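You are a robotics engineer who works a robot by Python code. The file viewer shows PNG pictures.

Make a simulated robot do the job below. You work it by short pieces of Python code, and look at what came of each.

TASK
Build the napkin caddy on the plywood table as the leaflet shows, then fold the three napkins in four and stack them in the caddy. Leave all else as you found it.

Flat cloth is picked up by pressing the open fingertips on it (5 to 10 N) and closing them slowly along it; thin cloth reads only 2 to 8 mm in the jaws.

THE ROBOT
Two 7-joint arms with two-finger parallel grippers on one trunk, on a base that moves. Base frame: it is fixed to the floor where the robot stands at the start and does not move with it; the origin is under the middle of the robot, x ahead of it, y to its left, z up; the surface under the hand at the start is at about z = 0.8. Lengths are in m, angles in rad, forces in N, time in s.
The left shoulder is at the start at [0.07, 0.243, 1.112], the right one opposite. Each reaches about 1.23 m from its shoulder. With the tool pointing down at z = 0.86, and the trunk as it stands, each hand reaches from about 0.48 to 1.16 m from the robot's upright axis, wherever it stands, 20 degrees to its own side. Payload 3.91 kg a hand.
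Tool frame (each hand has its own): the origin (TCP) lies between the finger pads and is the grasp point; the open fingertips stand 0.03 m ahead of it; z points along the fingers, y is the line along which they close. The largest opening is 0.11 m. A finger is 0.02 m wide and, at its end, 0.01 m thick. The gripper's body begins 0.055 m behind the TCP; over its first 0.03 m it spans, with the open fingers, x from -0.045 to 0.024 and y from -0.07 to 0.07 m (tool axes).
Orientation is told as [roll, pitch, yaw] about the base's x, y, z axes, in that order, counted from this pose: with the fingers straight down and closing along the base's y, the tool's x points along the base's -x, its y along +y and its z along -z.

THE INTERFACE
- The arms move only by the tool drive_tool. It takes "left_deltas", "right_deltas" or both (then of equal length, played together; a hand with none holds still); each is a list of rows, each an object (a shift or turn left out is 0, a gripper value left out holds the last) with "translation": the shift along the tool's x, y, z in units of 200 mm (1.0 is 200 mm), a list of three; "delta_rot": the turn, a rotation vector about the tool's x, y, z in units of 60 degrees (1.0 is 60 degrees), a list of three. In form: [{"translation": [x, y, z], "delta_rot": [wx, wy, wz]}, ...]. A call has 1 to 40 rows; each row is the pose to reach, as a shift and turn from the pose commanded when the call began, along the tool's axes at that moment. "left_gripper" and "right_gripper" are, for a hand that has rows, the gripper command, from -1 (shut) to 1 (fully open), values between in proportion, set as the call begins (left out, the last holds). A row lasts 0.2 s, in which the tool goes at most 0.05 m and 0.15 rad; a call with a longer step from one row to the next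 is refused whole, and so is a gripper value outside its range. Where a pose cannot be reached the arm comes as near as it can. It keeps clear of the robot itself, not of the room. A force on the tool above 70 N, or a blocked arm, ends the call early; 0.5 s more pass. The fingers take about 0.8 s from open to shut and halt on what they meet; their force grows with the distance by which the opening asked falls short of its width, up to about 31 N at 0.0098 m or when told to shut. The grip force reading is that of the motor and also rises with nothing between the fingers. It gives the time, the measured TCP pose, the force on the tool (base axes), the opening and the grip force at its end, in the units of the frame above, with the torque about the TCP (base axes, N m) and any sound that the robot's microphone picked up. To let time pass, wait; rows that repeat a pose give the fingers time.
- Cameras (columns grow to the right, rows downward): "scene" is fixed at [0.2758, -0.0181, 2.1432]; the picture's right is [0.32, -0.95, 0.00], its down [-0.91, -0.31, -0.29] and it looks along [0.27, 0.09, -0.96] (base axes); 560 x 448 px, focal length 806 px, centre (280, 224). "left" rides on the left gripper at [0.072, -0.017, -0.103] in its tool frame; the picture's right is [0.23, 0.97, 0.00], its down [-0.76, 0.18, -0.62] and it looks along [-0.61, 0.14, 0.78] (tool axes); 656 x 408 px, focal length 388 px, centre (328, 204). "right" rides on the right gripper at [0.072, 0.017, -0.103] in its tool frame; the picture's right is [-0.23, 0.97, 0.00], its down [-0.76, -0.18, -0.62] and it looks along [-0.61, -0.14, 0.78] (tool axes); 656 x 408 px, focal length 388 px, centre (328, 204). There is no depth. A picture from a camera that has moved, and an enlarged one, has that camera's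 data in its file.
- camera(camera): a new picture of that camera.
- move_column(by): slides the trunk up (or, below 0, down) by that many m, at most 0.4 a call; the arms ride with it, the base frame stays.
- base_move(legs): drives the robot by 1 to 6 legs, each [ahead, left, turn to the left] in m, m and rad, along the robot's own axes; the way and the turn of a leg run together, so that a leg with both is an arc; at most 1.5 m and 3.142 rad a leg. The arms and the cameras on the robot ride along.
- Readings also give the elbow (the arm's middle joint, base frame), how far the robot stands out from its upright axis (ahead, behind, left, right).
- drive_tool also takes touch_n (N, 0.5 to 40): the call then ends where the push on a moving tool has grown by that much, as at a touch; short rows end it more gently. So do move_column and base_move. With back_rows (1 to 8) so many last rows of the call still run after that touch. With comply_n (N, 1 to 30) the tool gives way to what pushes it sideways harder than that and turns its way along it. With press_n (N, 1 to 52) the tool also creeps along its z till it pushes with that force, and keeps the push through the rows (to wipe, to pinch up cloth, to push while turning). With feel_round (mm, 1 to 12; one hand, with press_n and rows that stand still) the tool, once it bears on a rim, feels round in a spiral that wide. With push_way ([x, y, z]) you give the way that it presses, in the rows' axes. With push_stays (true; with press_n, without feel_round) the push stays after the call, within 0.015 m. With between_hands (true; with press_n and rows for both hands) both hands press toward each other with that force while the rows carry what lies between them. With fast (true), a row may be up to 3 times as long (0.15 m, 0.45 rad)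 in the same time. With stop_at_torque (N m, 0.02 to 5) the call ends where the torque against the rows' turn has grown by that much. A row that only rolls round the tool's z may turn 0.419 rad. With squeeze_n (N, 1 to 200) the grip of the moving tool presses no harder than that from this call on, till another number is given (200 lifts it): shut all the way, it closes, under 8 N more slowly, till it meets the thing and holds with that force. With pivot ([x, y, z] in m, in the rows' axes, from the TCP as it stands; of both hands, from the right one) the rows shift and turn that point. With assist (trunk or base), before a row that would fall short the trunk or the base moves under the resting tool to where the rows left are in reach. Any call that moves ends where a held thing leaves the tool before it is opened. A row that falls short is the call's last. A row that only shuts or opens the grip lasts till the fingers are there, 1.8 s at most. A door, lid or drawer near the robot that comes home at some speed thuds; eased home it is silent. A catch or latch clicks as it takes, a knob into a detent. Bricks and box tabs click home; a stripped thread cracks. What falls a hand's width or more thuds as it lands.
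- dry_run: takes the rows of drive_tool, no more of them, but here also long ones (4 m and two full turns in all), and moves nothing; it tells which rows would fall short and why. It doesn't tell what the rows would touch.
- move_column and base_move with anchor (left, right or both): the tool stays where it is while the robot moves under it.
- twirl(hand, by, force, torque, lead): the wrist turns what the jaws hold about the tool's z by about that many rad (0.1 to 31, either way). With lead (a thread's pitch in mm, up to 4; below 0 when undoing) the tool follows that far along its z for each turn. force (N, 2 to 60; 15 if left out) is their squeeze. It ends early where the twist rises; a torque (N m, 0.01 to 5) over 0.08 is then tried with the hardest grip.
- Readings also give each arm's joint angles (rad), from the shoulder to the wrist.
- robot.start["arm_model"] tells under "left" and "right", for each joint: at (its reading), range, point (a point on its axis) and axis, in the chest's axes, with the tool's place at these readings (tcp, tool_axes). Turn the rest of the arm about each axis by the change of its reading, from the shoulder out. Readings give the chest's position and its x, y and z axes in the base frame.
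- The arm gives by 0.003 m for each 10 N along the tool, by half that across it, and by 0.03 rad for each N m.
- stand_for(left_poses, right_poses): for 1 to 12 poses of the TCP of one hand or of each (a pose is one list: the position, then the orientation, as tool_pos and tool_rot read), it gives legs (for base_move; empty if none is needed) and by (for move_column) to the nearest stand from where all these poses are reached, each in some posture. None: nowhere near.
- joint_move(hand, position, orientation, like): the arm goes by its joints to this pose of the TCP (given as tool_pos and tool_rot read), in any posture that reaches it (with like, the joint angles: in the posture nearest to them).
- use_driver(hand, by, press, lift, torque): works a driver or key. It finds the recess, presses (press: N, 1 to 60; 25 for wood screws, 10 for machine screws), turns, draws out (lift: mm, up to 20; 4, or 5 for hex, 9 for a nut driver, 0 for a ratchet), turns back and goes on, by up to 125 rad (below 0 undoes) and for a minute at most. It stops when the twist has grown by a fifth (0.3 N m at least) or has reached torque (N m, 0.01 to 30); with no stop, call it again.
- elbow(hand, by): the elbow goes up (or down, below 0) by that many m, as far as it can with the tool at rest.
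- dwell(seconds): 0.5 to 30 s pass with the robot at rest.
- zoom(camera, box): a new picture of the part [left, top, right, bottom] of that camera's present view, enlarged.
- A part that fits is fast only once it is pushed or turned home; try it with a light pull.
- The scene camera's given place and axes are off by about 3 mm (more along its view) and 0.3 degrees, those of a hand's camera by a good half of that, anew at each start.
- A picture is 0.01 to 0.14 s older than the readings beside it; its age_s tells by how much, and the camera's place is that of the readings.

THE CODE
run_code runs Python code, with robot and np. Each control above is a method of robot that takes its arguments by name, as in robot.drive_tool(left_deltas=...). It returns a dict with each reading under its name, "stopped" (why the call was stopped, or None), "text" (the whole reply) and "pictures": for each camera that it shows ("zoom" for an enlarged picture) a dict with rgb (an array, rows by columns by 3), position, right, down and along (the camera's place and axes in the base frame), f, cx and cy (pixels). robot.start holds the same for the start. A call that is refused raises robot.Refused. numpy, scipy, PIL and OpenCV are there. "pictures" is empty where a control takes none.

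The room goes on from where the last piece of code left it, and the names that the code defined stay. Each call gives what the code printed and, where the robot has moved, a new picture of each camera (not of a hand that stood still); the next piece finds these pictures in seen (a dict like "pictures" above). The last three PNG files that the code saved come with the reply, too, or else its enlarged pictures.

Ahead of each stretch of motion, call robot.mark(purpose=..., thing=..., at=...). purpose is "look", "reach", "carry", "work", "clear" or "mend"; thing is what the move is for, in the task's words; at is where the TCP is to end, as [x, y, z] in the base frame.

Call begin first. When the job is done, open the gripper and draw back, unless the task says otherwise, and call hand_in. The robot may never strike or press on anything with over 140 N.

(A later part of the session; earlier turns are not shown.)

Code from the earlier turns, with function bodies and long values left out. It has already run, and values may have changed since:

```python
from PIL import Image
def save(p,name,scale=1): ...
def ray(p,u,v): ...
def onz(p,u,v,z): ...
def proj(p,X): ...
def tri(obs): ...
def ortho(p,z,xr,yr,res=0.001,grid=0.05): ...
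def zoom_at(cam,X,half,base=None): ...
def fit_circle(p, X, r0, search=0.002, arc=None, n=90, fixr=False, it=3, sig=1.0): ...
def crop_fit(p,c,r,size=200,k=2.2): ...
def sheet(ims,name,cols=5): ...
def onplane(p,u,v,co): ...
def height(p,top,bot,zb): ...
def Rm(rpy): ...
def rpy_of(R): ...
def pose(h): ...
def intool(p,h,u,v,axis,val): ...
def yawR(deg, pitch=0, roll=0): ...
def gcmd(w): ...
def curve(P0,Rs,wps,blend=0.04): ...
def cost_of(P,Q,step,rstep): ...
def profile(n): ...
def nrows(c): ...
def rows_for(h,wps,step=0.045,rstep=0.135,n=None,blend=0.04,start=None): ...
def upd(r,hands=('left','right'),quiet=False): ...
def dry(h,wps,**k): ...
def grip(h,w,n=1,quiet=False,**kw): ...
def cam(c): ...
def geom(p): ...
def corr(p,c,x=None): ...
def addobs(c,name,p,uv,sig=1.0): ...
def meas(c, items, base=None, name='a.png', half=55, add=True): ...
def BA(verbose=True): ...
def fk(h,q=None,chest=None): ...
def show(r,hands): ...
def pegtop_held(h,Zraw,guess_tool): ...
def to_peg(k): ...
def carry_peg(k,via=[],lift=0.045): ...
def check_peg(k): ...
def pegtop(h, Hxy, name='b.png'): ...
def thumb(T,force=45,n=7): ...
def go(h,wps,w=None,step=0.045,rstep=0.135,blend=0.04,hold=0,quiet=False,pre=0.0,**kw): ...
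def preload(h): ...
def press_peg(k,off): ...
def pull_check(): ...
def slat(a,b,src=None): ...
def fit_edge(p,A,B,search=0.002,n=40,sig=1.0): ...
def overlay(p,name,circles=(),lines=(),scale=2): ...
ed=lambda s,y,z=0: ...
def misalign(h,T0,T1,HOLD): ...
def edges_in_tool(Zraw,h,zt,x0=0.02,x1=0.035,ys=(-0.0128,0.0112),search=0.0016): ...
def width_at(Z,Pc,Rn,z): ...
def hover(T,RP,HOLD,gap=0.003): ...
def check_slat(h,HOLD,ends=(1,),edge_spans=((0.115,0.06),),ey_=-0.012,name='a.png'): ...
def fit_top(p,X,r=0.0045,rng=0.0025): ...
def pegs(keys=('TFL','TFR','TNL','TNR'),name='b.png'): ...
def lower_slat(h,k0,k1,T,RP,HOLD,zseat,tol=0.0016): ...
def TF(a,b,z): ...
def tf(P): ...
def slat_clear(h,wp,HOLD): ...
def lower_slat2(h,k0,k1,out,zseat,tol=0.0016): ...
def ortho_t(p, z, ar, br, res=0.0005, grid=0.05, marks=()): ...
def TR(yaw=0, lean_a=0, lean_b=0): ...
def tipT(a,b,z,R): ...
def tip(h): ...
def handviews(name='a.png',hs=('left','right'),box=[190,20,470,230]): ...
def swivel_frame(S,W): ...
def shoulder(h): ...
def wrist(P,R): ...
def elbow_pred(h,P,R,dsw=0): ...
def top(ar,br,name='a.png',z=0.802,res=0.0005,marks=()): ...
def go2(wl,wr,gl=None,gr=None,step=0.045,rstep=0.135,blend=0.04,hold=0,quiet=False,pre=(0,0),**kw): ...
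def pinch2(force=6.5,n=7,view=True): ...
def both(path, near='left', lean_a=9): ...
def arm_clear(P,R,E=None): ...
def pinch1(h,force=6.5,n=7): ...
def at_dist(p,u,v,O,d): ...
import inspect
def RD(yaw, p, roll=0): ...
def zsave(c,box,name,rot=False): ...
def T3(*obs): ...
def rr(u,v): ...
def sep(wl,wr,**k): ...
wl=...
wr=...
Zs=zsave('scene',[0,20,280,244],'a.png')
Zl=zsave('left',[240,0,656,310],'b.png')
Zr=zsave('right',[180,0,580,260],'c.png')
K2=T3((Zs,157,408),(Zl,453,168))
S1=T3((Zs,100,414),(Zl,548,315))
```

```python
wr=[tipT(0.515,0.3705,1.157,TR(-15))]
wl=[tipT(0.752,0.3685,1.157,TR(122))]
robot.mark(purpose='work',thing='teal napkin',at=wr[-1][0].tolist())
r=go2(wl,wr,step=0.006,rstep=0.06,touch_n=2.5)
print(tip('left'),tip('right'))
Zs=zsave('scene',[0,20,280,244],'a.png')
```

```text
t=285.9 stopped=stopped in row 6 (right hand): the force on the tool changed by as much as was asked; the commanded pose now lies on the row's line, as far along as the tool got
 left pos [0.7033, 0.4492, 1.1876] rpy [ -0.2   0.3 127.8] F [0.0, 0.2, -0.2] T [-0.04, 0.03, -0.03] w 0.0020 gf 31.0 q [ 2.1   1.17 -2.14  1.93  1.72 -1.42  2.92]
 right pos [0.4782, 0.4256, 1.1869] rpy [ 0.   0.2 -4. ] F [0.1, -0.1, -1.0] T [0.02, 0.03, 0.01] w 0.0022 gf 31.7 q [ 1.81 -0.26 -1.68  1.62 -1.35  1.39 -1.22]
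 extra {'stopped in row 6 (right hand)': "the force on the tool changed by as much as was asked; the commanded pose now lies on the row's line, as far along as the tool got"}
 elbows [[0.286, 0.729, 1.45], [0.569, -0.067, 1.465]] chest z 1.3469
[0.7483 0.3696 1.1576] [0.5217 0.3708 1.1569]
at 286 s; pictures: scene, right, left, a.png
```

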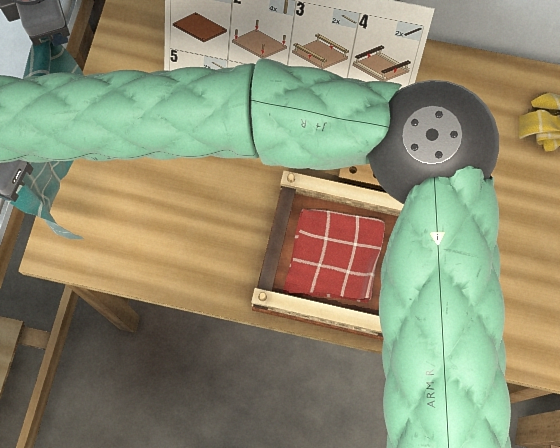

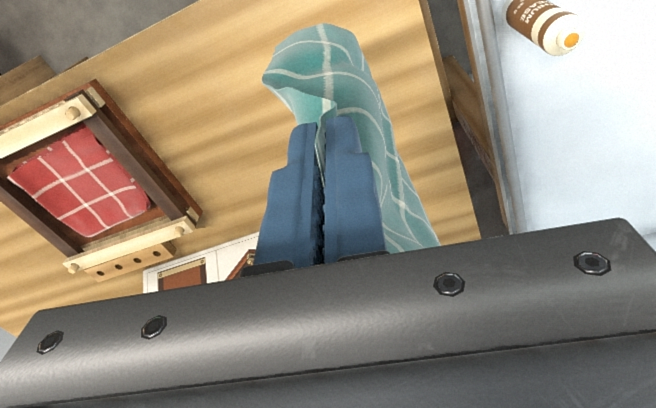

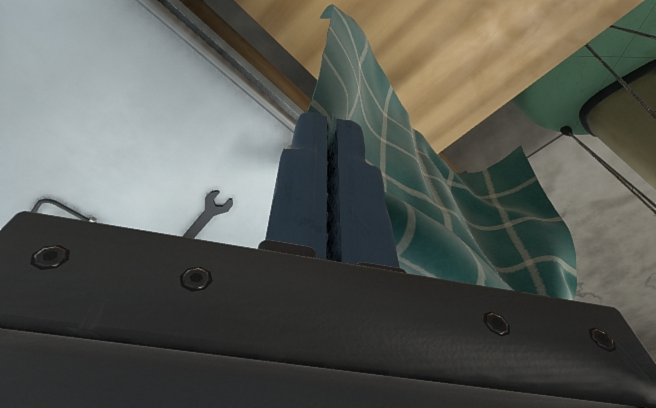

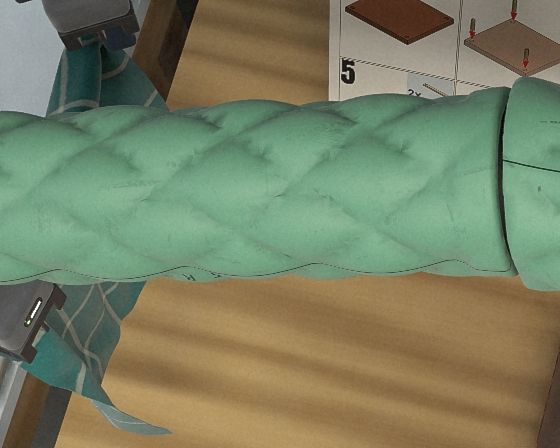

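```python
wl=[tipT(0.746,0.42,1.10,TR(120))]
wr=[tipT(0.525,0.42,1.053,TR(-10,10))]
go2(wl,wr,dry=True);print(sep(wl,wr,step=0.025))
robot.mark(purpose='carry',thing='teal napkin',at=wl[-1][0].tolist())
r=go2(wl,wr,step=0.025,hold=2)
Zs=zsave('scene',[0,20,280,244],'a.png')
```

```text
every row is in reach
[0.226 0.225 0.225 0.225 0.225 0.226 0.226]
t=290.1 stopped=None
 left pos [0.6956, 0.4987, 1.1294] rpy [  0.1   0.3 126.6] F [0.3, 0.3, -0.4] T [-0.06, 0.07, -0.03] w 0.0020 gf 31.7 q [ 2.04  1.24 -2.17  1.91  1.66 -1.37  2.83]
 right pos [0.4817, 0.4758, 1.0818] rpy [-1.6  9.9 -3.9] F [-0.1, -0.4, -0.6] T [0.08, 0.01, 0.01] w 0.0022 gf 31.2 q [ 1.63 -0.36 -1.75  1.42 -1.32  1.36 -1.34]
 extra {'left_mean force': [0.07, 0.23, -0.48], 'right_mean force': [-0.14, -0.41, -0.62]}
 elbows [[0.262, 0.744, 1.422], [0.563, -0.019, 1.369]] chest z 1.3472
at 290 s; pictures: scene, right, left, a.png
```

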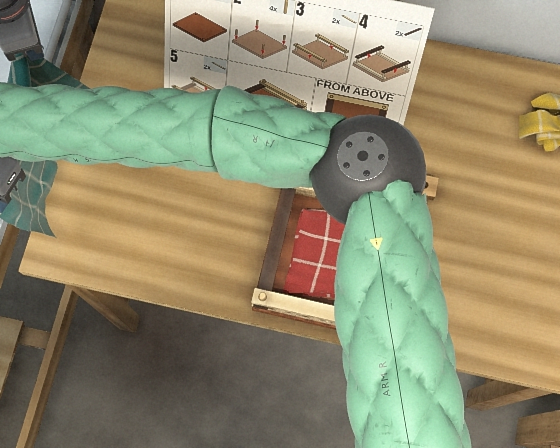

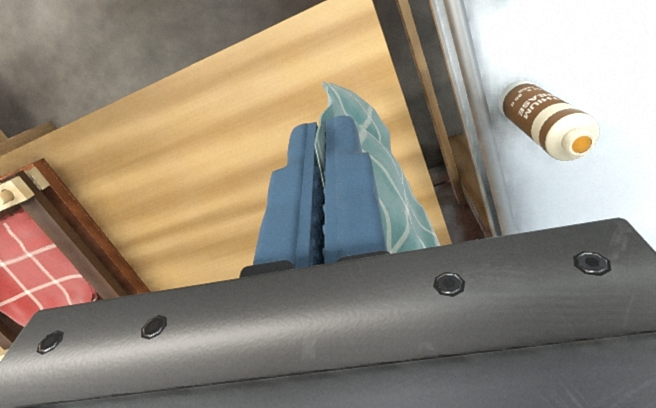

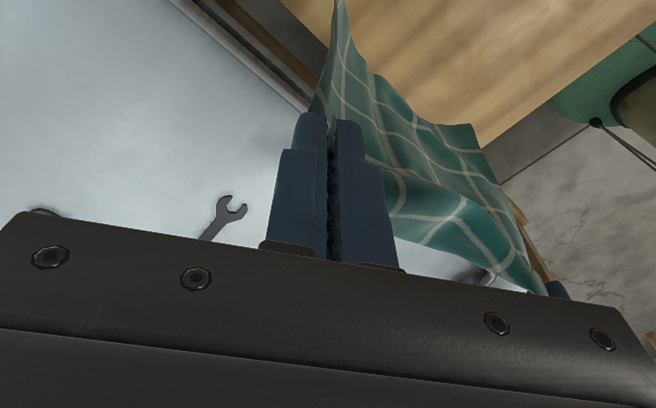

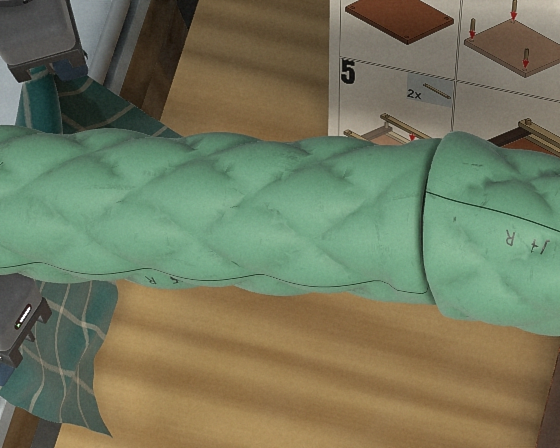

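```python
Pl=corr(cam('left'),'left');Pr=corr(cam('right'),'right')
K2=T3((Zs,113,435),(Pl,471,124),(Pr,324,82))
for uv in [(340,0),(372,72),(432,122)]:
    print([np.round(tf(onz(Pl,*uv,z)),3) for z in (0.81,0.83,0.85)])
print(np.round(tf(onz(Zs,185,138,0.85)),3))
```

```text
[0.5406 0.3984 0.8369] [array([1. , 2.4]), array([1.6, 0.2]), array([3.5, 2. ])]
[array([0.733, 0.414, 0.81 ]), array([0.736, 0.412, 0.83 ]), array([0.739, 0.41 , 0.85 ])]
[array([0.657, 0.441, 0.81 ]), array([0.664, 0.437, 0.83 ]), array([0.671, 0.434, 0.85 ])]
[array([0.561, 0.432, 0.81 ]), array([0.572, 0.429, 0.83 ]), array([0.583, 0.426, 0.85 ])]
[0.813 0.414 0.85 ]
at 291 s; pictures: none, as the robot has not moved
```

```python
RL=TR(120);RR_=TR(-10,10)
wl=[tipT(0.718,0.415,1.064,RL),tipT(0.716,0.30,0.962,TR(114)),tipT(0.716,0.185,0.862,TR(108)),tipT(0.716,0.138,0.816,TR(106))]
wr=[tipT(0.497,0.415,1.017,RR_),tipT(0.495,0.30,0.915,RR_),tipT(0.495,0.19,0.820,RR_),tipT(0.495,0.183,0.816,RR_)]
go2(wl[:3],wr[:3],dry=True);print(sep(wl,wr,step=0.025))
```

```text
every row is in reach
[0.224 0.222 0.223 0.224 0.224 0.224 0.224 0.223 0.224 0.224 0.224 0.224 0.225 0.225 0.225 0.225 0.226 0.226]
at 291 s; pictures: scene
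```

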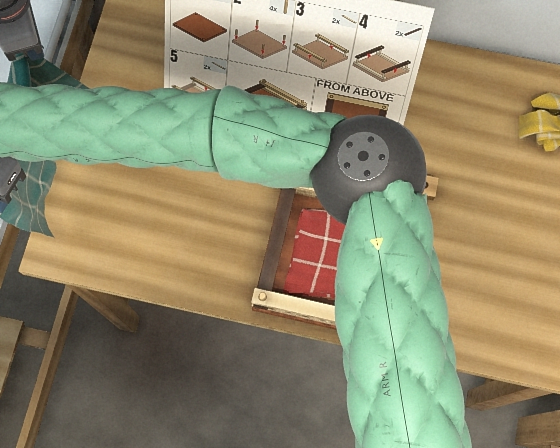

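```python
go2(wl,wr,dry=True,step=0.025)
print(elbow_pred('right',*wr[-1]),elbow_pred('left',*wl[-1]))
```

```text
every row is in reach
[ 0.6    -0.2113  1.2525] [0.4643 0.6068 1.2614]
at 291 s; pictures: scene
```

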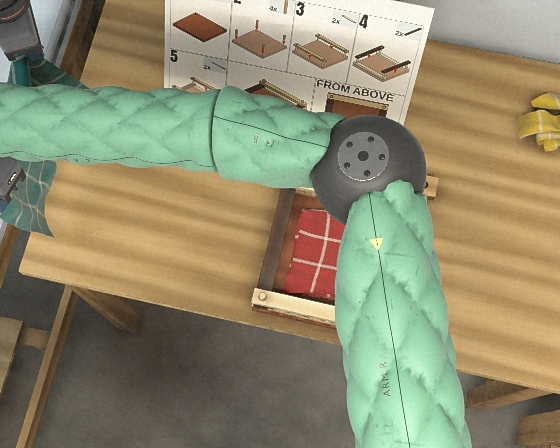

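```python
robot.mark(purpose='carry',thing='teal napkin',at=wl[-1][0].tolist())
r=go2(wl,wr,step=0.025,hold=1)
im=top((0.45,0.85),(0.03,0.46),'a.png')
```

```text
t=295.5 stopped=None
 left pos [0.6959, 0.2164, 0.8452] rpy [  0.3  -0.2 112.6] F [0.0, 0.6, 0.0] T [-0.09, 0.02, 0.01] w 0.0020 gf 31.0 q [ 1.13  0.83 -1.6   1.84  1.18 -1.32  3.03]
 right pos [0.4767, 0.2356, 0.8464] rpy [-2.1  9.8 -3.9] F [0.1, -0.4, -0.7] T [0.08, 0.04, 0.01] w 0.0022 gf 30.7 q [ 1.47 -0.03 -2.09  1.78 -1.61  1.07 -1.27]
 elbows [[0.425, 0.616, 1.18], [0.605, -0.192, 1.276]] chest z 1.3468
at 295 s; pictures: scene, right, left, a.png
```

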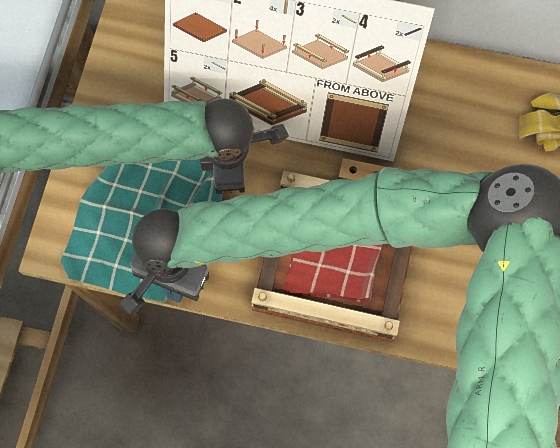

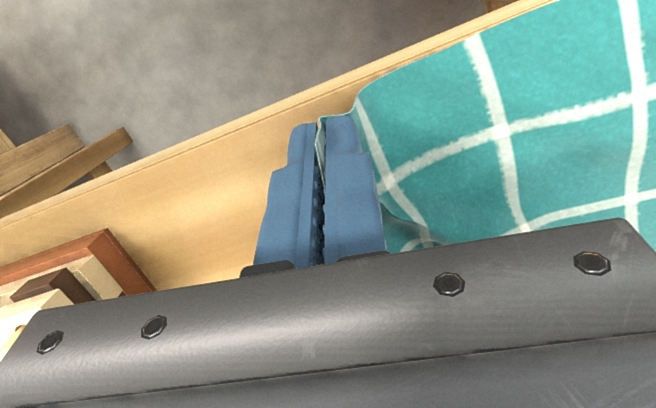

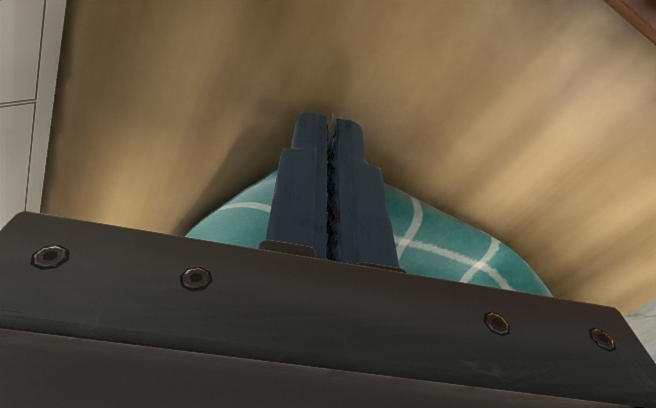

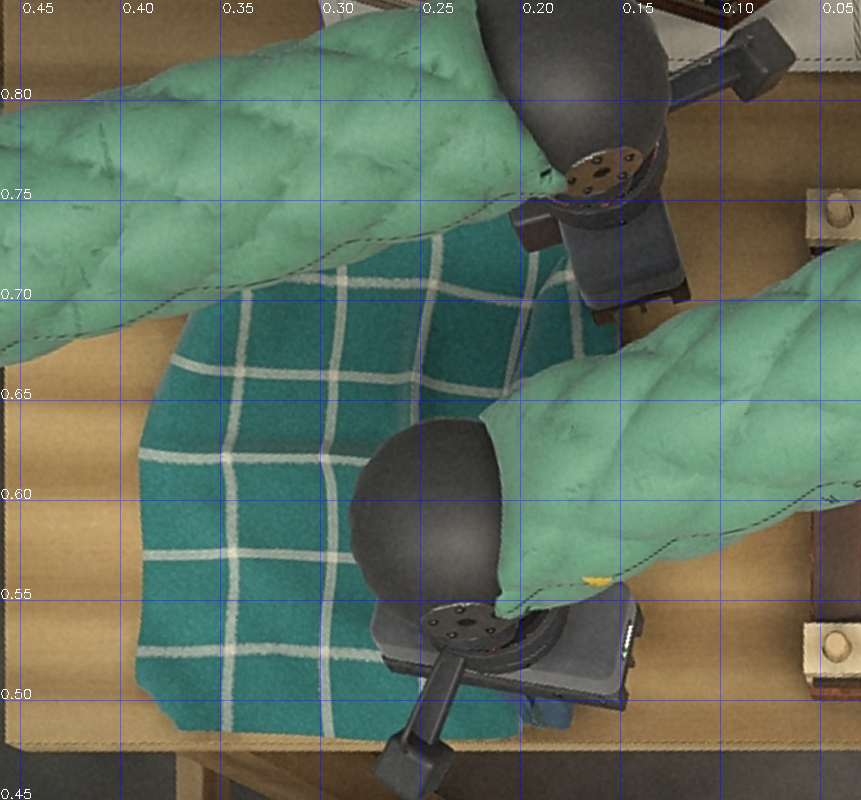

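```python
robot.mark(purpose='clear',thing='teal napkin',at=TF(0.64,0.40,0.98).tolist())
r=upd(robot.drive_tool(left_deltas=[{}]*2,right_deltas=[{}]*2,left_gripper=gcmd(0.036),right_gripper=gcmd(0.036)),quiet=True)
wl=[tipT(0.716,0.14,0.89,TR(100)),tipT(0.64,0.39,0.96,TR(35))]
wr=[tipT(0.505,0.183,0.89,TR(-10,8)),tipT(0.62,0.06,0.96,TR(0))]
r=go2(wl,wr)
im=top((0.45,0.85),(0.03,0.46),'a.png')
```

```text
t=299.3 stopped=None
 left pos [0.5947, 0.458, 0.9897] rpy [-0.2 -0.4 41. ] F [-0.2, 0.8, -0.5] T [-0.11, -0.02, -0.02] w 0.0360 gf 0.0 q [ 1.29  1.37 -1.6   2.11  1.35 -1.34  1.49]
 right pos [0.6089, 0.1262, 0.9899] rpy [0. 0. 6.] F [0.3, -0.3, -0.7] T [0.04, 0.07, 0.0] w 0.0362 gf 0.1 q [ 1.7   0.22 -2.03  1.91 -1.6   1.12 -1.58]
 elbows [[0.21, 0.765, 1.307], [0.602, -0.331, 1.401]] chest z 1.3472
at 299 s; pictures: scene, right, left, a.png
```

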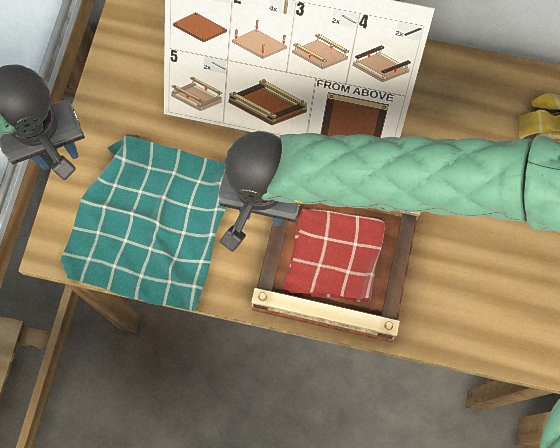

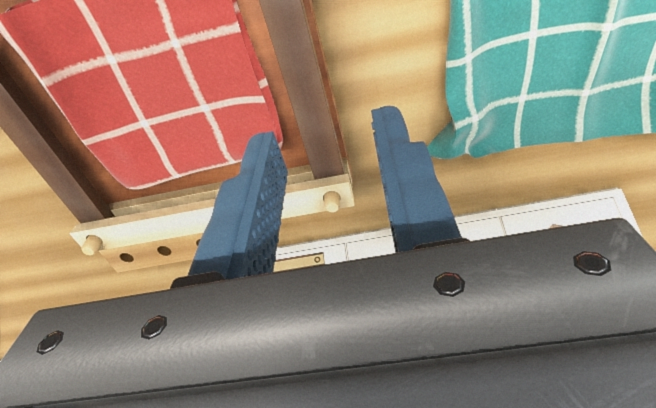

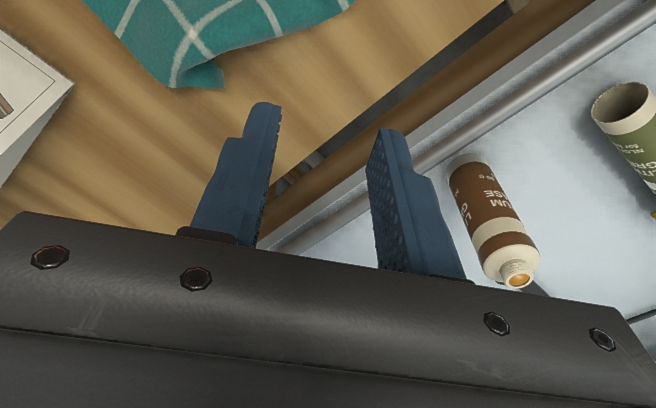

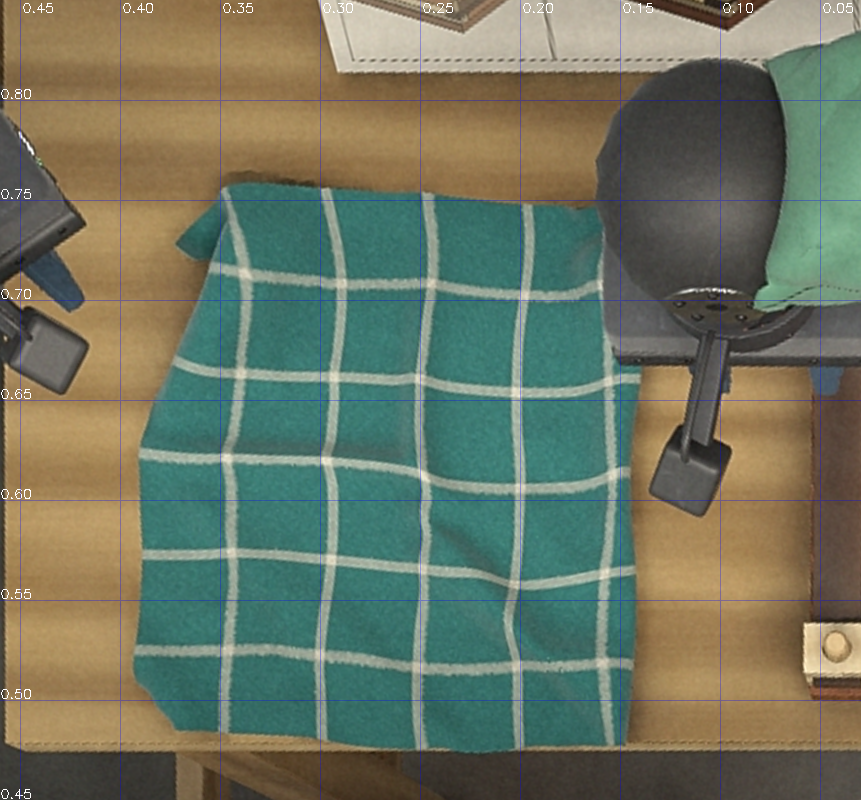

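```python
R0=TR(-1)
wl=[tipT(0.52,0.29,0.90,TR(8)),tipT(0.503,0.251,0.845,R0),tipT(0.503,0.251,0.814,R0)]
wr=[tipT(0.715,0.21,0.90,R0),tipT(0.728,0.2455,0.845,R0),tipT(0.728,0.2455,0.814,R0)]
go2(wl,wr,dry=True,step=0.035,blend=0.025)
robot.mark(purpose='reach',thing='teal napkin',at=wl[-1][0].tolist())
r=go2(wl,wr,step=0.035,blend=0.025)
print(tip('left'),tip('right'))
handviews('b.png',box=[100,0,560,286])
```

```text
every row is in reach
t=301.7 stopped=None
 left pos [0.4584, 0.3161, 0.845] rpy [-0.1  0.2 -0.1] F [-0.2, 0.8, -0.2] T [-0.11, 0.0, -0.02] w 0.0360 gf 0.0 q [ 1.09  1.2  -1.8   2.3   0.96 -1.21  1.23]
 right pos [0.7149, 0.3152, 0.8448] rpy [ 0.3 -0.1  0.1] F [0.8, -0.2, -0.8] T [0.02, 0.14, 0.01] w 0.0362 gf 0.1 q [ 1.44 -0.16 -2.04  1.22 -1.55  1.09 -1.74]
 elbows [[0.268, 0.734, 1.237], [0.593, -0.125, 1.266]] chest z 1.348
[0.4901 0.2641 0.815 ] [0.7451 0.2354 0.8148]
at 302 s; pictures: scene, right, left, b.png
```

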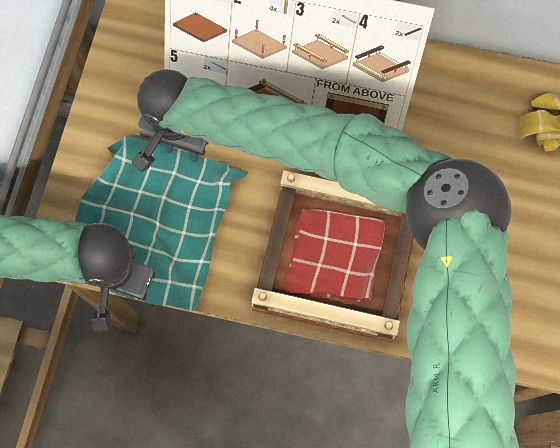

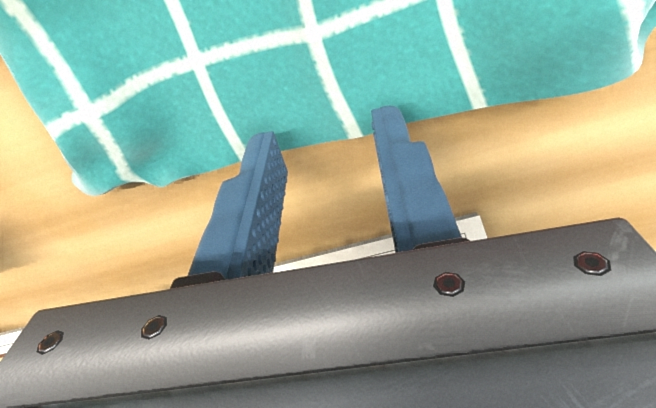

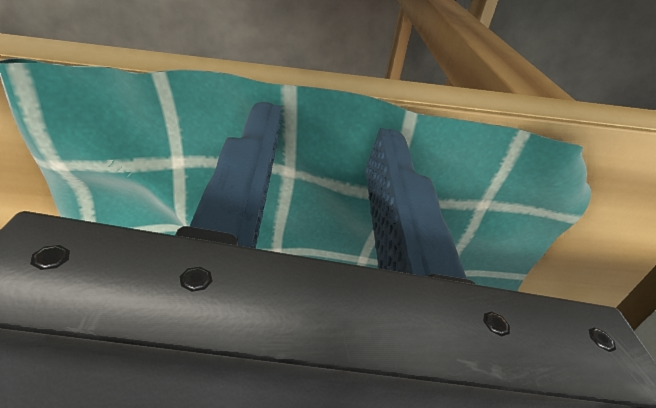

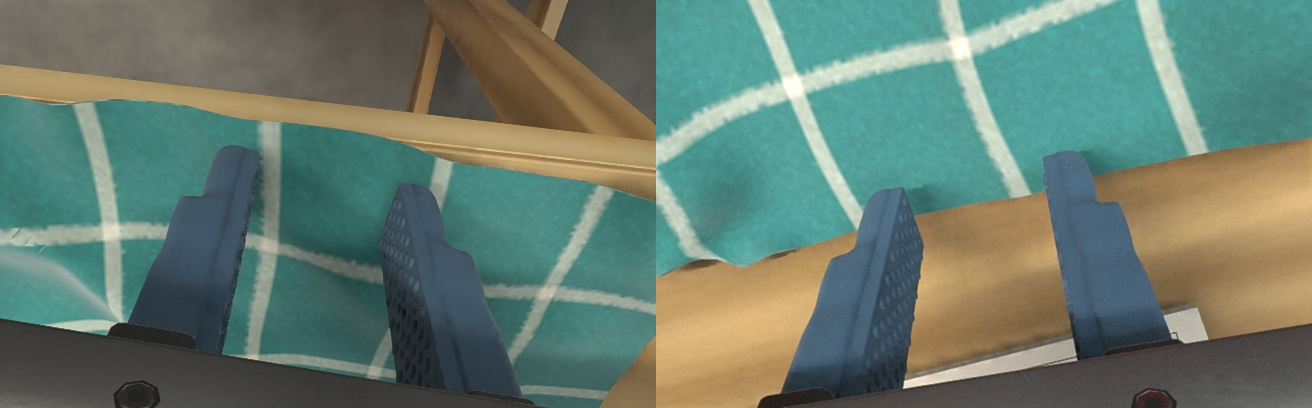

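```python
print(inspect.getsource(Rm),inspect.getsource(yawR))
R0=np.diag([-1.,1,-1])
print(TR(0),pose('left')[1],tip('left'),tip('right'))
# names that the helpers rely on
import dis
used=set()
for k,v in list(globals().items()):
    if callable(v) and hasattr(v,'__code__'): used|={n for n in v.__code__.co_names if n in globals() and not callable(globals()[n])}
print(sorted(used))
```

```text
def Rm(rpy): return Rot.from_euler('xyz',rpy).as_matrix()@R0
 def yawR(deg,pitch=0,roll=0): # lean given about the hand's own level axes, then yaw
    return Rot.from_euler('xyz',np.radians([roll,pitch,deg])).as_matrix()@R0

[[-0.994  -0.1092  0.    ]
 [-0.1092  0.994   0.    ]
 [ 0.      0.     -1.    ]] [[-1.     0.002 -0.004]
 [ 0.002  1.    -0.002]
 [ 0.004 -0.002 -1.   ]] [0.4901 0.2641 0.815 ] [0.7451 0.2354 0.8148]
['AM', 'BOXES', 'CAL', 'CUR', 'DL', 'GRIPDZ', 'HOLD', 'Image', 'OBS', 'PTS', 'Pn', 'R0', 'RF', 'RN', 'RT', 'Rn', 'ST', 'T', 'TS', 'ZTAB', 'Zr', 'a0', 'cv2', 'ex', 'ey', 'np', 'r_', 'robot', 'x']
at 302 s; pictures: none, as the robot has not moved
```

```python
Rq=TR(-1)
wl=[tipT(0.503,0.251,0.814,Rq)];wr=[tipT(0.728,0.2455,0.814,Rq)]
robot.mark(purpose='mend',thing='teal napkin',at=wl[-1][0].tolist())
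r=go2(wl,wr,step=0.012)
print(tip('left'),tip('right'))
for h,c in (('left',(0.503,0.251)),('right',(0.728,0.2455))):
    p=corr(cam(h),h);Image.fromarray(ortho_t(p,0.802,(c[0]-0.05,c[0]+0.05),(c[1]-0.06,c[1]+0.06),0.0002,grid=0.01)).save(h+'.png')
```

```text
t=302.7 stopped=None
 left pos [0.4724, 0.3045, 0.8441] rpy [0.2 0.2 5.4] F [0.3, 0.3, -0.2] T [-0.07, 0.05, 0.0] w 0.0360 gf 0.0 q [ 1.09  1.17 -1.78  2.28  0.97 -1.23  1.34]
 right pos [0.6967, 0.3235, 0.844] rpy [0.2 0.1 5. ] F [0.1, -0.6, -0.8] T [0.08, 0.03, 0.0] w 0.0362 gf 0.1 q [ 1.44 -0.17 -2.04  1.25 -1.56  1.1  -1.79]
 elbows [[0.283, 0.726, 1.228], [0.592, -0.12, 1.266]] chest z 1.3477
[0.5027 0.2512 0.8141] [0.7278 0.2456 0.814 ]
at 303 s; pictures: scene, right, left, left.png, right.png
```

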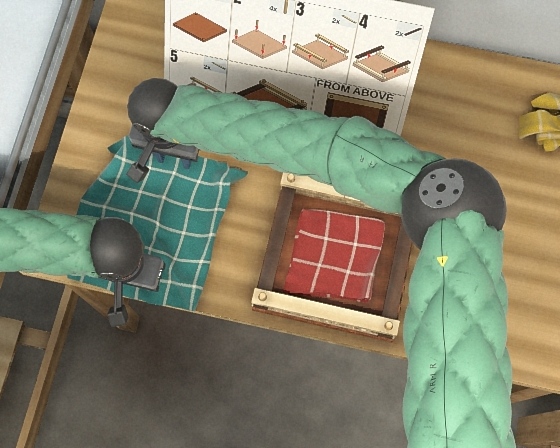

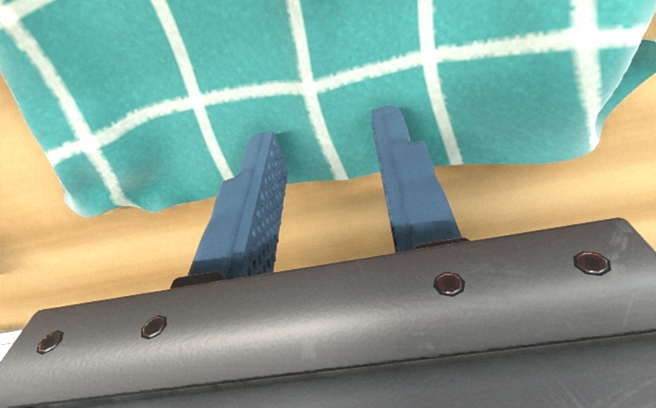

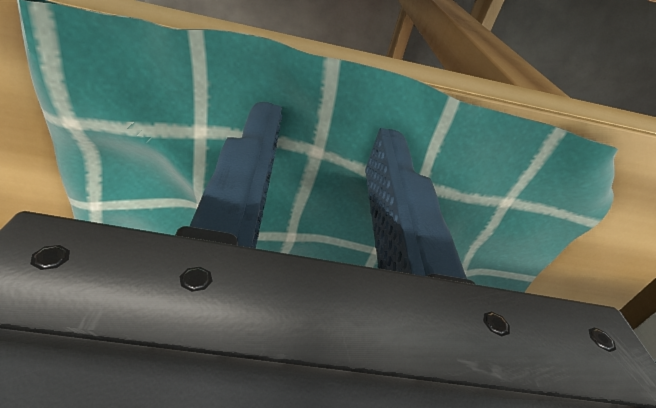

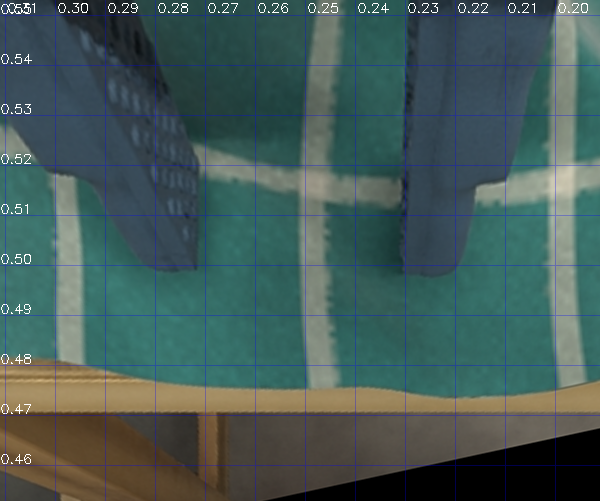

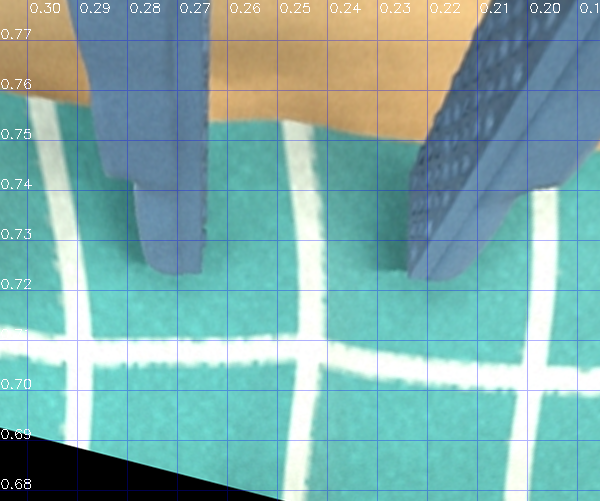

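```python
wl=[tipT(0.503,0.2485,0.809,Rq)];wr=[tipT(0.728,0.2437,0.809,Rq)]
robot.mark(purpose='work',thing='teal napkin',at=wl[-1][0].tolist())
go2(wl,wr,step=0.012,quiet=True)
pinch2(n=6)
```

```text
pressed [0.5031 0.2484 0.8013] [0.7285 0.2439 0.8013] [0.2, 1.5, 10.0] [-1.2, -0.6, 6.0]
t=307.0 stopped=None
 left pos [0.4733, 0.3022, 0.8313] rpy [-0.2 -0.1  5.3] F [-0.6, 2.4, 7.0] T [-0.03, 0.11, -0.02] w 0.0018 gf 31.4 q [ 1.07  1.16 -1.78  2.26  0.95 -1.22  1.34]
 right pos [0.6974, 0.3222, 0.8312] rpy [ 0.  -0.3  5.6] F [0.6, 0.4, 6.3] T [0.06, 0.01, 0.0] w 0.0018 gf 31.0 q [ 1.43 -0.17 -2.05  1.23 -1.57  1.09 -1.8 ]
 extra {'left_mean force': [-0.55, 2.36, 6.76], 'right_mean force': [0.57, 0.42, 6.52]}
 elbows [[0.286, 0.723, 1.221], [0.589, -0.117, 1.257]] chest z 1.3477
at 307 s; pictures: scene, right, left, b.png
```

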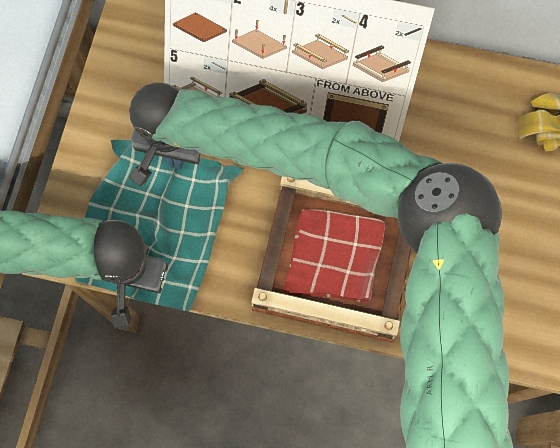

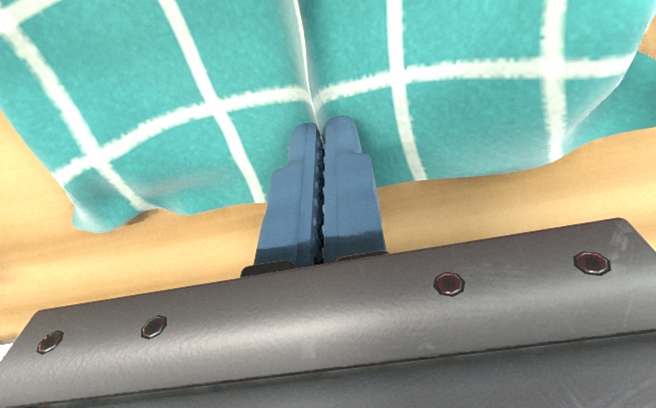

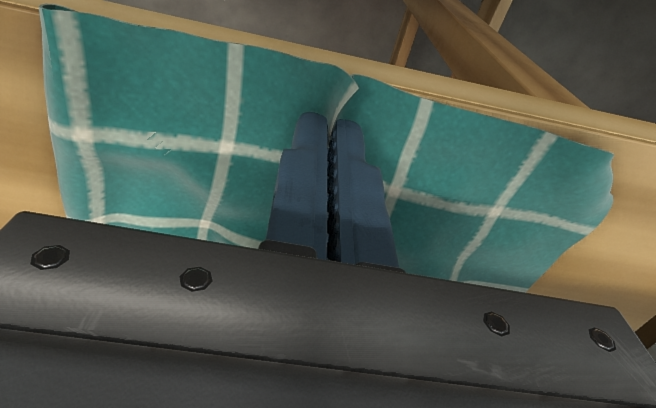

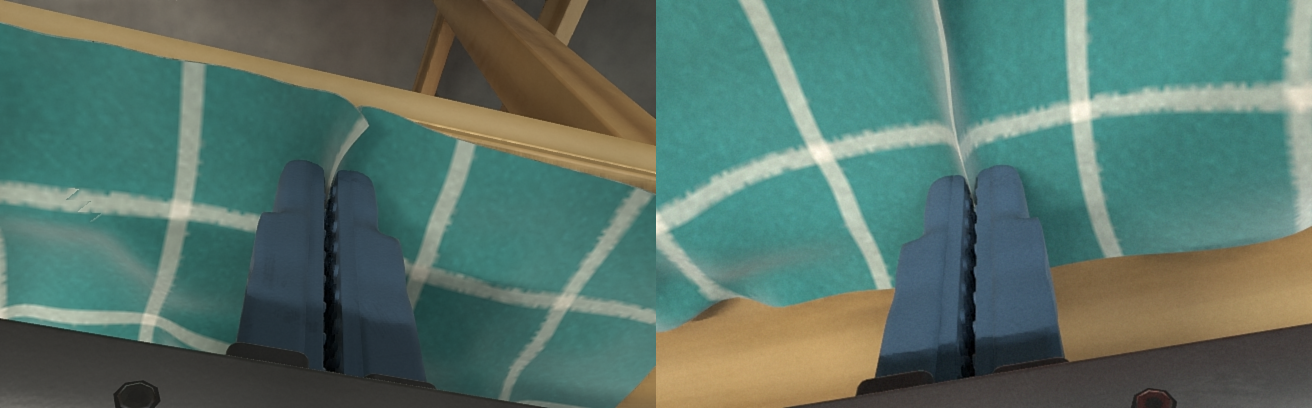

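```python
def pairT(c,th,half,z,yl,yr,lean=0):
    # left hand at c+half*(cos th, sin th), right hand opposite
    d=half*np.array([np.cos(np.radians(th)),np.sin(np.radians(th))])
    return tipT(c[0]+d[0],c[1]+d[1],z,TR(yl,lean)),tipT(c[0]-d[0],c[1]-d[1],z,TR(yr,lean))
seq=[((0.6157,0.246),179,0.1135,0.86),((0.6157,0.246),179,0.115,0.955),((0.61,0.247),165,0.115,0.975),((0.60,0.248),150,0.115,0.978),((0.59,0.249),135,0.115,0.978),((0.58,0.25),120,0.115,0.978),((0.57,0.25),105,0.115,0.975),((0.56,0.25),90,0.115,0.965)]
W=[pairT(c,th,h,z,th-180,th-180) for c,th,h,z in seq];wl=[w[0] for w in W];wr=[w[1] for w in W]
pre=(preload('left'),preload('right'))
go2(wl,wr,dry=True,step=0.03,rstep=0.11,blend=0.02,pre=pre);print(sep(wl,wr,step=0.03,rstep=0.11,blend=0.02))
```

```text
every row is in reach
[0.226 0.227 0.227 0.228 0.229 0.229 0.228 0.229 0.228 0.229 0.228 0.228 0.229 0.228 0.229 0.228 0.228 0.229 0.228 0.229 0.23 ]
at 307 s; pictures: scene
```

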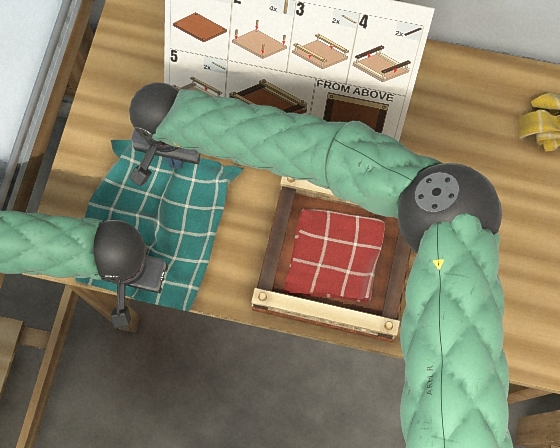

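```python
robot.mark(purpose='work',thing='teal napkin',at=wl[-1][0].tolist())
r=go2(wl,wr,step=0.03,rstep=0.11,blend=0.02,pre=pre,hold=1)
im=top((0.45,0.75),(0.05,0.46),'a.png',z=0.88)
```

```text
t=311.7 stopped=None
 left pos [0.5164, 0.4227, 0.9963] rpy [  0.1   0.2 -83.8] F [-0.1, 0.1, -0.4] T [-0.03, 0.01, 0.02] w 0.0018 gf 30.8 q [ 1.28  1.43 -1.63  2.3   1.3  -1.35 -0.56]
 right pos [0.5419, 0.1957, 0.9952] rpy [ -0.2  -0.1 -83.9] F [0.2, -0.6, -0.6] T [0.09, 0.05, 0.02] w 0.0018 gf 31.2 q [ 1.73  0.07 -2.03  1.93 -1.58  1.09  0.14]
 elbows [[0.177, 0.773, 1.314], [0.607, -0.249, 1.42]] chest z 1.3477
at 312 s; pictures: scene, right, left, a.png
```

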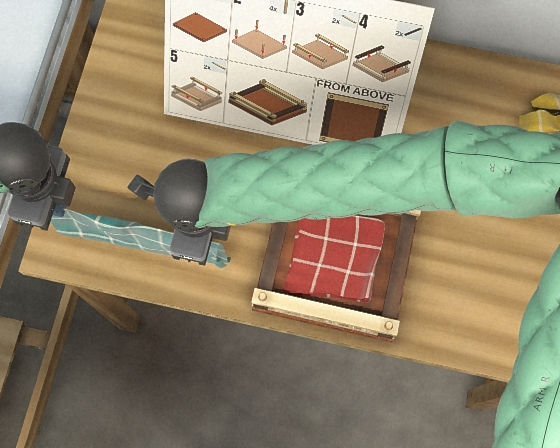

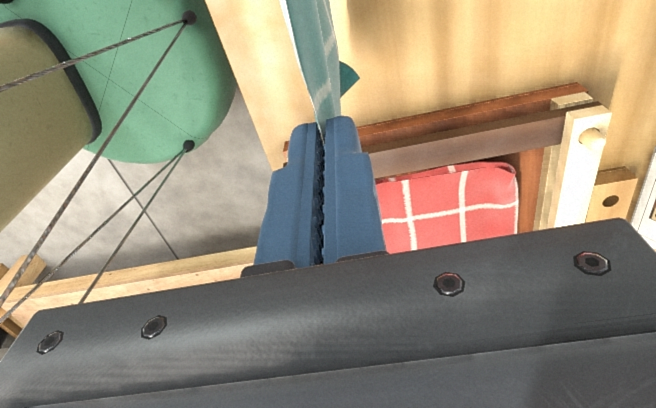

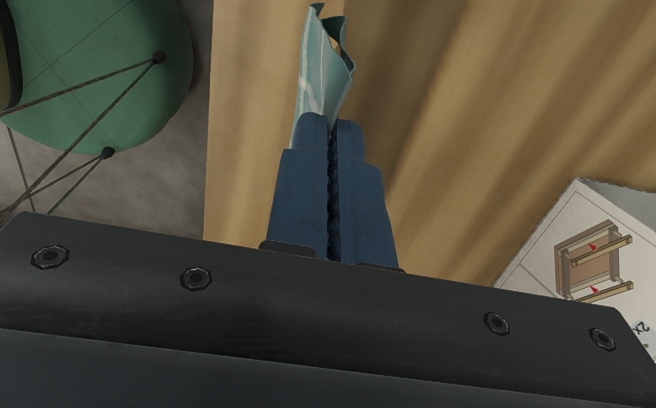

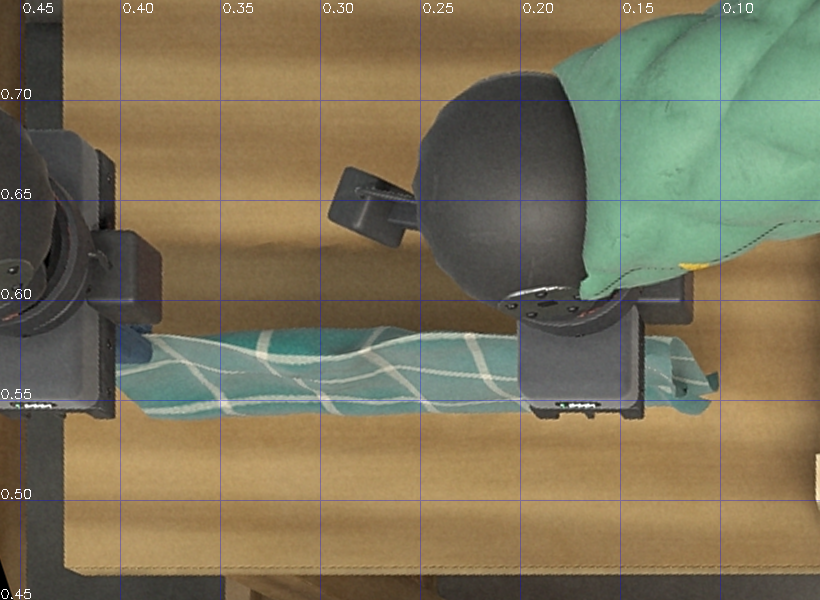

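```python
Zs=zsave('scene',[40,170,240,300],'a.png')
Zl=zsave('left',[240,0,420,130],'b.png')
Zs2=zsave('scene',[170,215,250,280],'c.png')
```

```text
at 312 s; pictures: a.png, b.png, c.png
```

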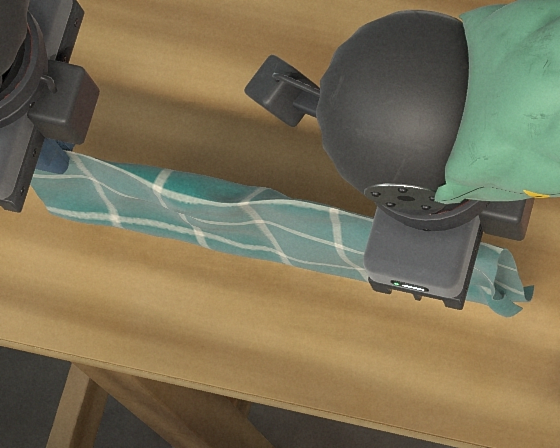

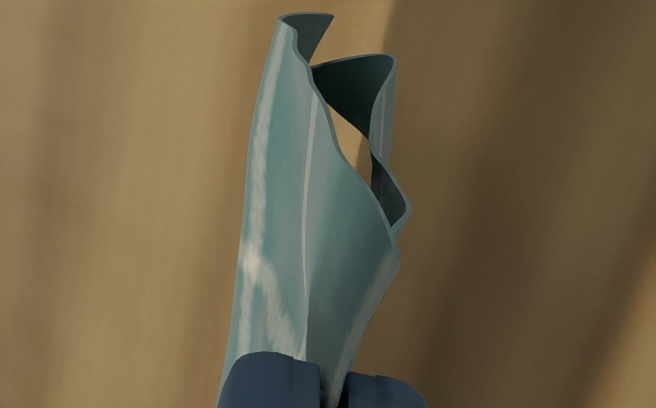

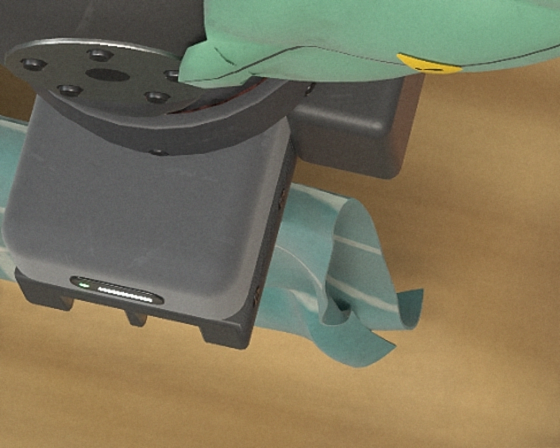

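```python
Zs3=zsave('scene',[30,195,90,243],'a.png')
Zr=zsave('right',[240,0,420,130],'b.png')
print(tip('left'))
T3((Zs,47,208),(Zl,283,18))
for uv in [(283,18),(333,15),(312,68),(395,57),(410,210),(398,265)]:
    print(uv,[np.round(tf(onz(Zl,*uv,z)),3) for z in (0.83,0.86,0.9)])
```

```text
[0.5595 0.3639 0.9663]
[0.5467 0.3899 0.8773] [array([-0.8,  1.2]), array([4.2, 3.1])]
(283, 18) [array([0.547, 0.381, 0.83 ]), array([0.546, 0.387, 0.86 ]), array([0.545, 0.395, 0.9  ])]
(333, 15) [array([0.556, 0.384, 0.83 ]), array([0.555, 0.389, 0.86 ]), array([0.553, 0.397, 0.9  ])]
(312, 68) [array([0.555, 0.373, 0.83 ]), array([0.553, 0.38 , 0.86 ]), array([0.551, 0.389, 0.9  ])]
(395, 57) [array([0.571, 0.379, 0.83 ]), array([0.567, 0.385, 0.86 ]), array([0.563, 0.393, 0.9  ])]
(410, 210) [array([0.582, 0.349, 0.83 ]), array([0.578, 0.359, 0.86 ]), array([0.572, 0.372, 0.9  ])]
(398, 265) [array([0.583, 0.337, 0.83 ]), array([0.578, 0.348, 0.86 ]), array([0.572, 0.362, 0.9  ])]
at 312 s; pictures: a.png, b.png
```

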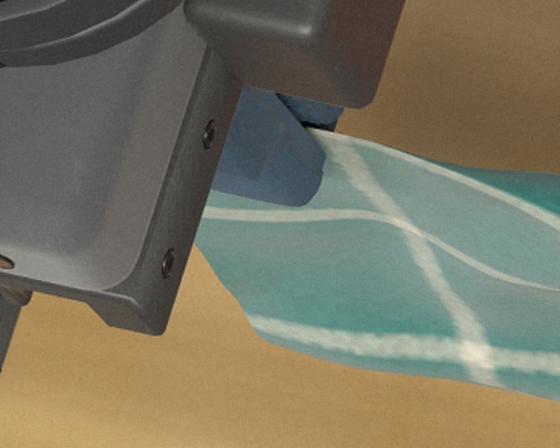

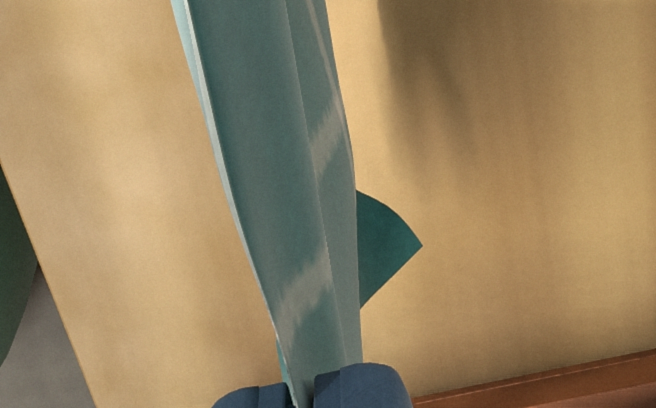

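```python
def shake(amp=0.03,n=3,axis=(1,0,0),up=0.0,tail=4):
    A=TF(*axis[:2],0)-TF(0,0,0)+np.array([0,0,axis[2]]);a={}
    for h in ('left','right'):
        Rs=pose(h)[1];seq=[1,-1]*n+[0]*tail
        a[h+'_deltas']=[{'translation':(Rs.T@(A*amp*s+np.array([0,0,up]))/0.2).tolist()} for s in seq]
    return upd(robot.drive_tool(**a,fast=True))
robot.mark(purpose='work',thing='teal napkin',at=pose('left')[0].tolist())
r=shake(0.032,3)
Zs=zsave('scene',[40,170,240,300],'a.png')
Zl=zsave('left',[240,0,420,130],'b.png')
```

```text
t=314.7 stopped=None
 left pos [0.5163, 0.4229, 0.9965] rpy [  0.1   0.2 -83.7] F [-0.1, 0.2, -0.2] T [-0.03, 0.01, 0.01] w 0.0018 gf 31.2 q [ 1.34  1.43 -1.68  2.3   1.3  -1.34 -0.56]
 right pos [0.5416, 0.1955, 0.9954] rpy [ -0.2  -0.1 -83.8] F [0.0, -0.3, -1.0] T [0.03, 0.02, 0.02] w 0.0018 gf 31.2 q [ 1.74  0.07 -2.04  1.93 -1.57  1.09  0.14]
 extra {'left_mean force': [0.24, 0.24, -0.31], 'right_mean force': [0.15, -0.28, -0.85]}
 elbows [[0.178, 0.773, 1.317], [0.607, -0.248, 1.421]] chest z 1.3469
at 315 s; pictures: scene, a.png, b.png
```

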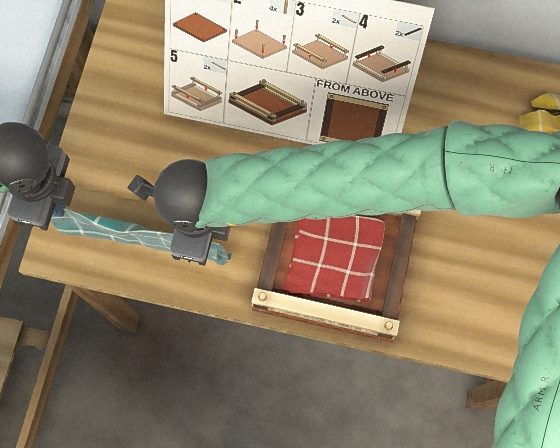

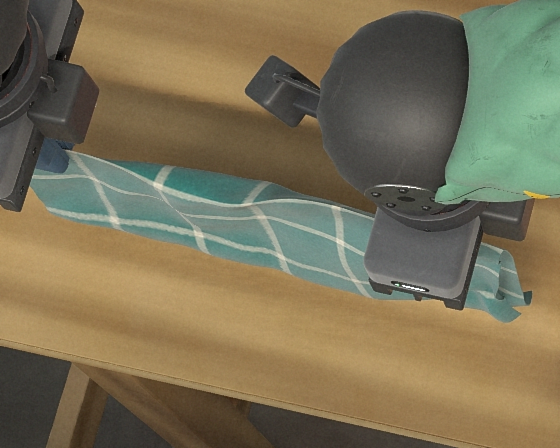

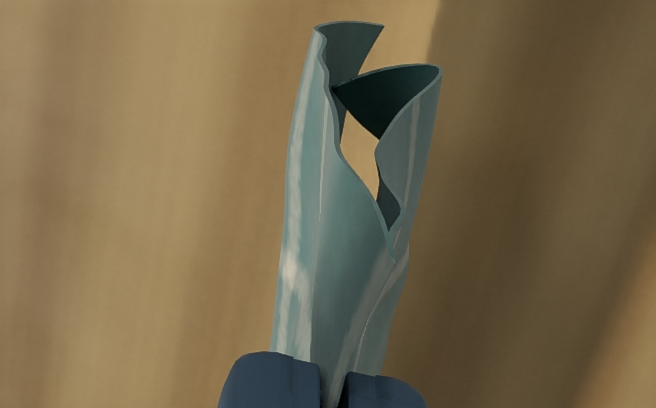

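```python
robot.mark(purpose='mend',thing='teal napkin',at=pose('left')[0].tolist())
r=shake(0.06,3)
Zs=zsave('scene',[40,170,240,300],'a.png')
Zl=zsave('left',[240,0,420,130],'b.png')
Zr=zsave('right',[240,0,420,130],'c.png')
```

```text
t=317.6 stopped=None
 left pos [0.5161, 0.4229, 0.9971] rpy [  0.1   0.2 -83.7] F [0.4, 0.0, -0.6] T [0.0, 0.06, 0.01] w 0.0018 gf 31.3 q [ 1.32  1.43 -1.67  2.3   1.3  -1.34 -0.56]
 right pos [0.5415, 0.1959, 0.9957] rpy [ -0.2  -0.1 -83.8] F [0.0, -0.4, -0.9] T [0.06, 0.02, 0.02] w 0.0018 gf 31.2 q [ 1.74  0.07 -2.04  1.93 -1.57  1.08  0.14]
 extra {'left_mean force': [0.5, 0.42, -0.67], 'right_mean force': [0.49, -0.25, -0.77]}
 elbows [[0.178, 0.773, 1.316], [0.607, -0.247, 1.424]] chest z 1.3469
at 318 s; pictures: scene, a.png, b.png, c.png
```

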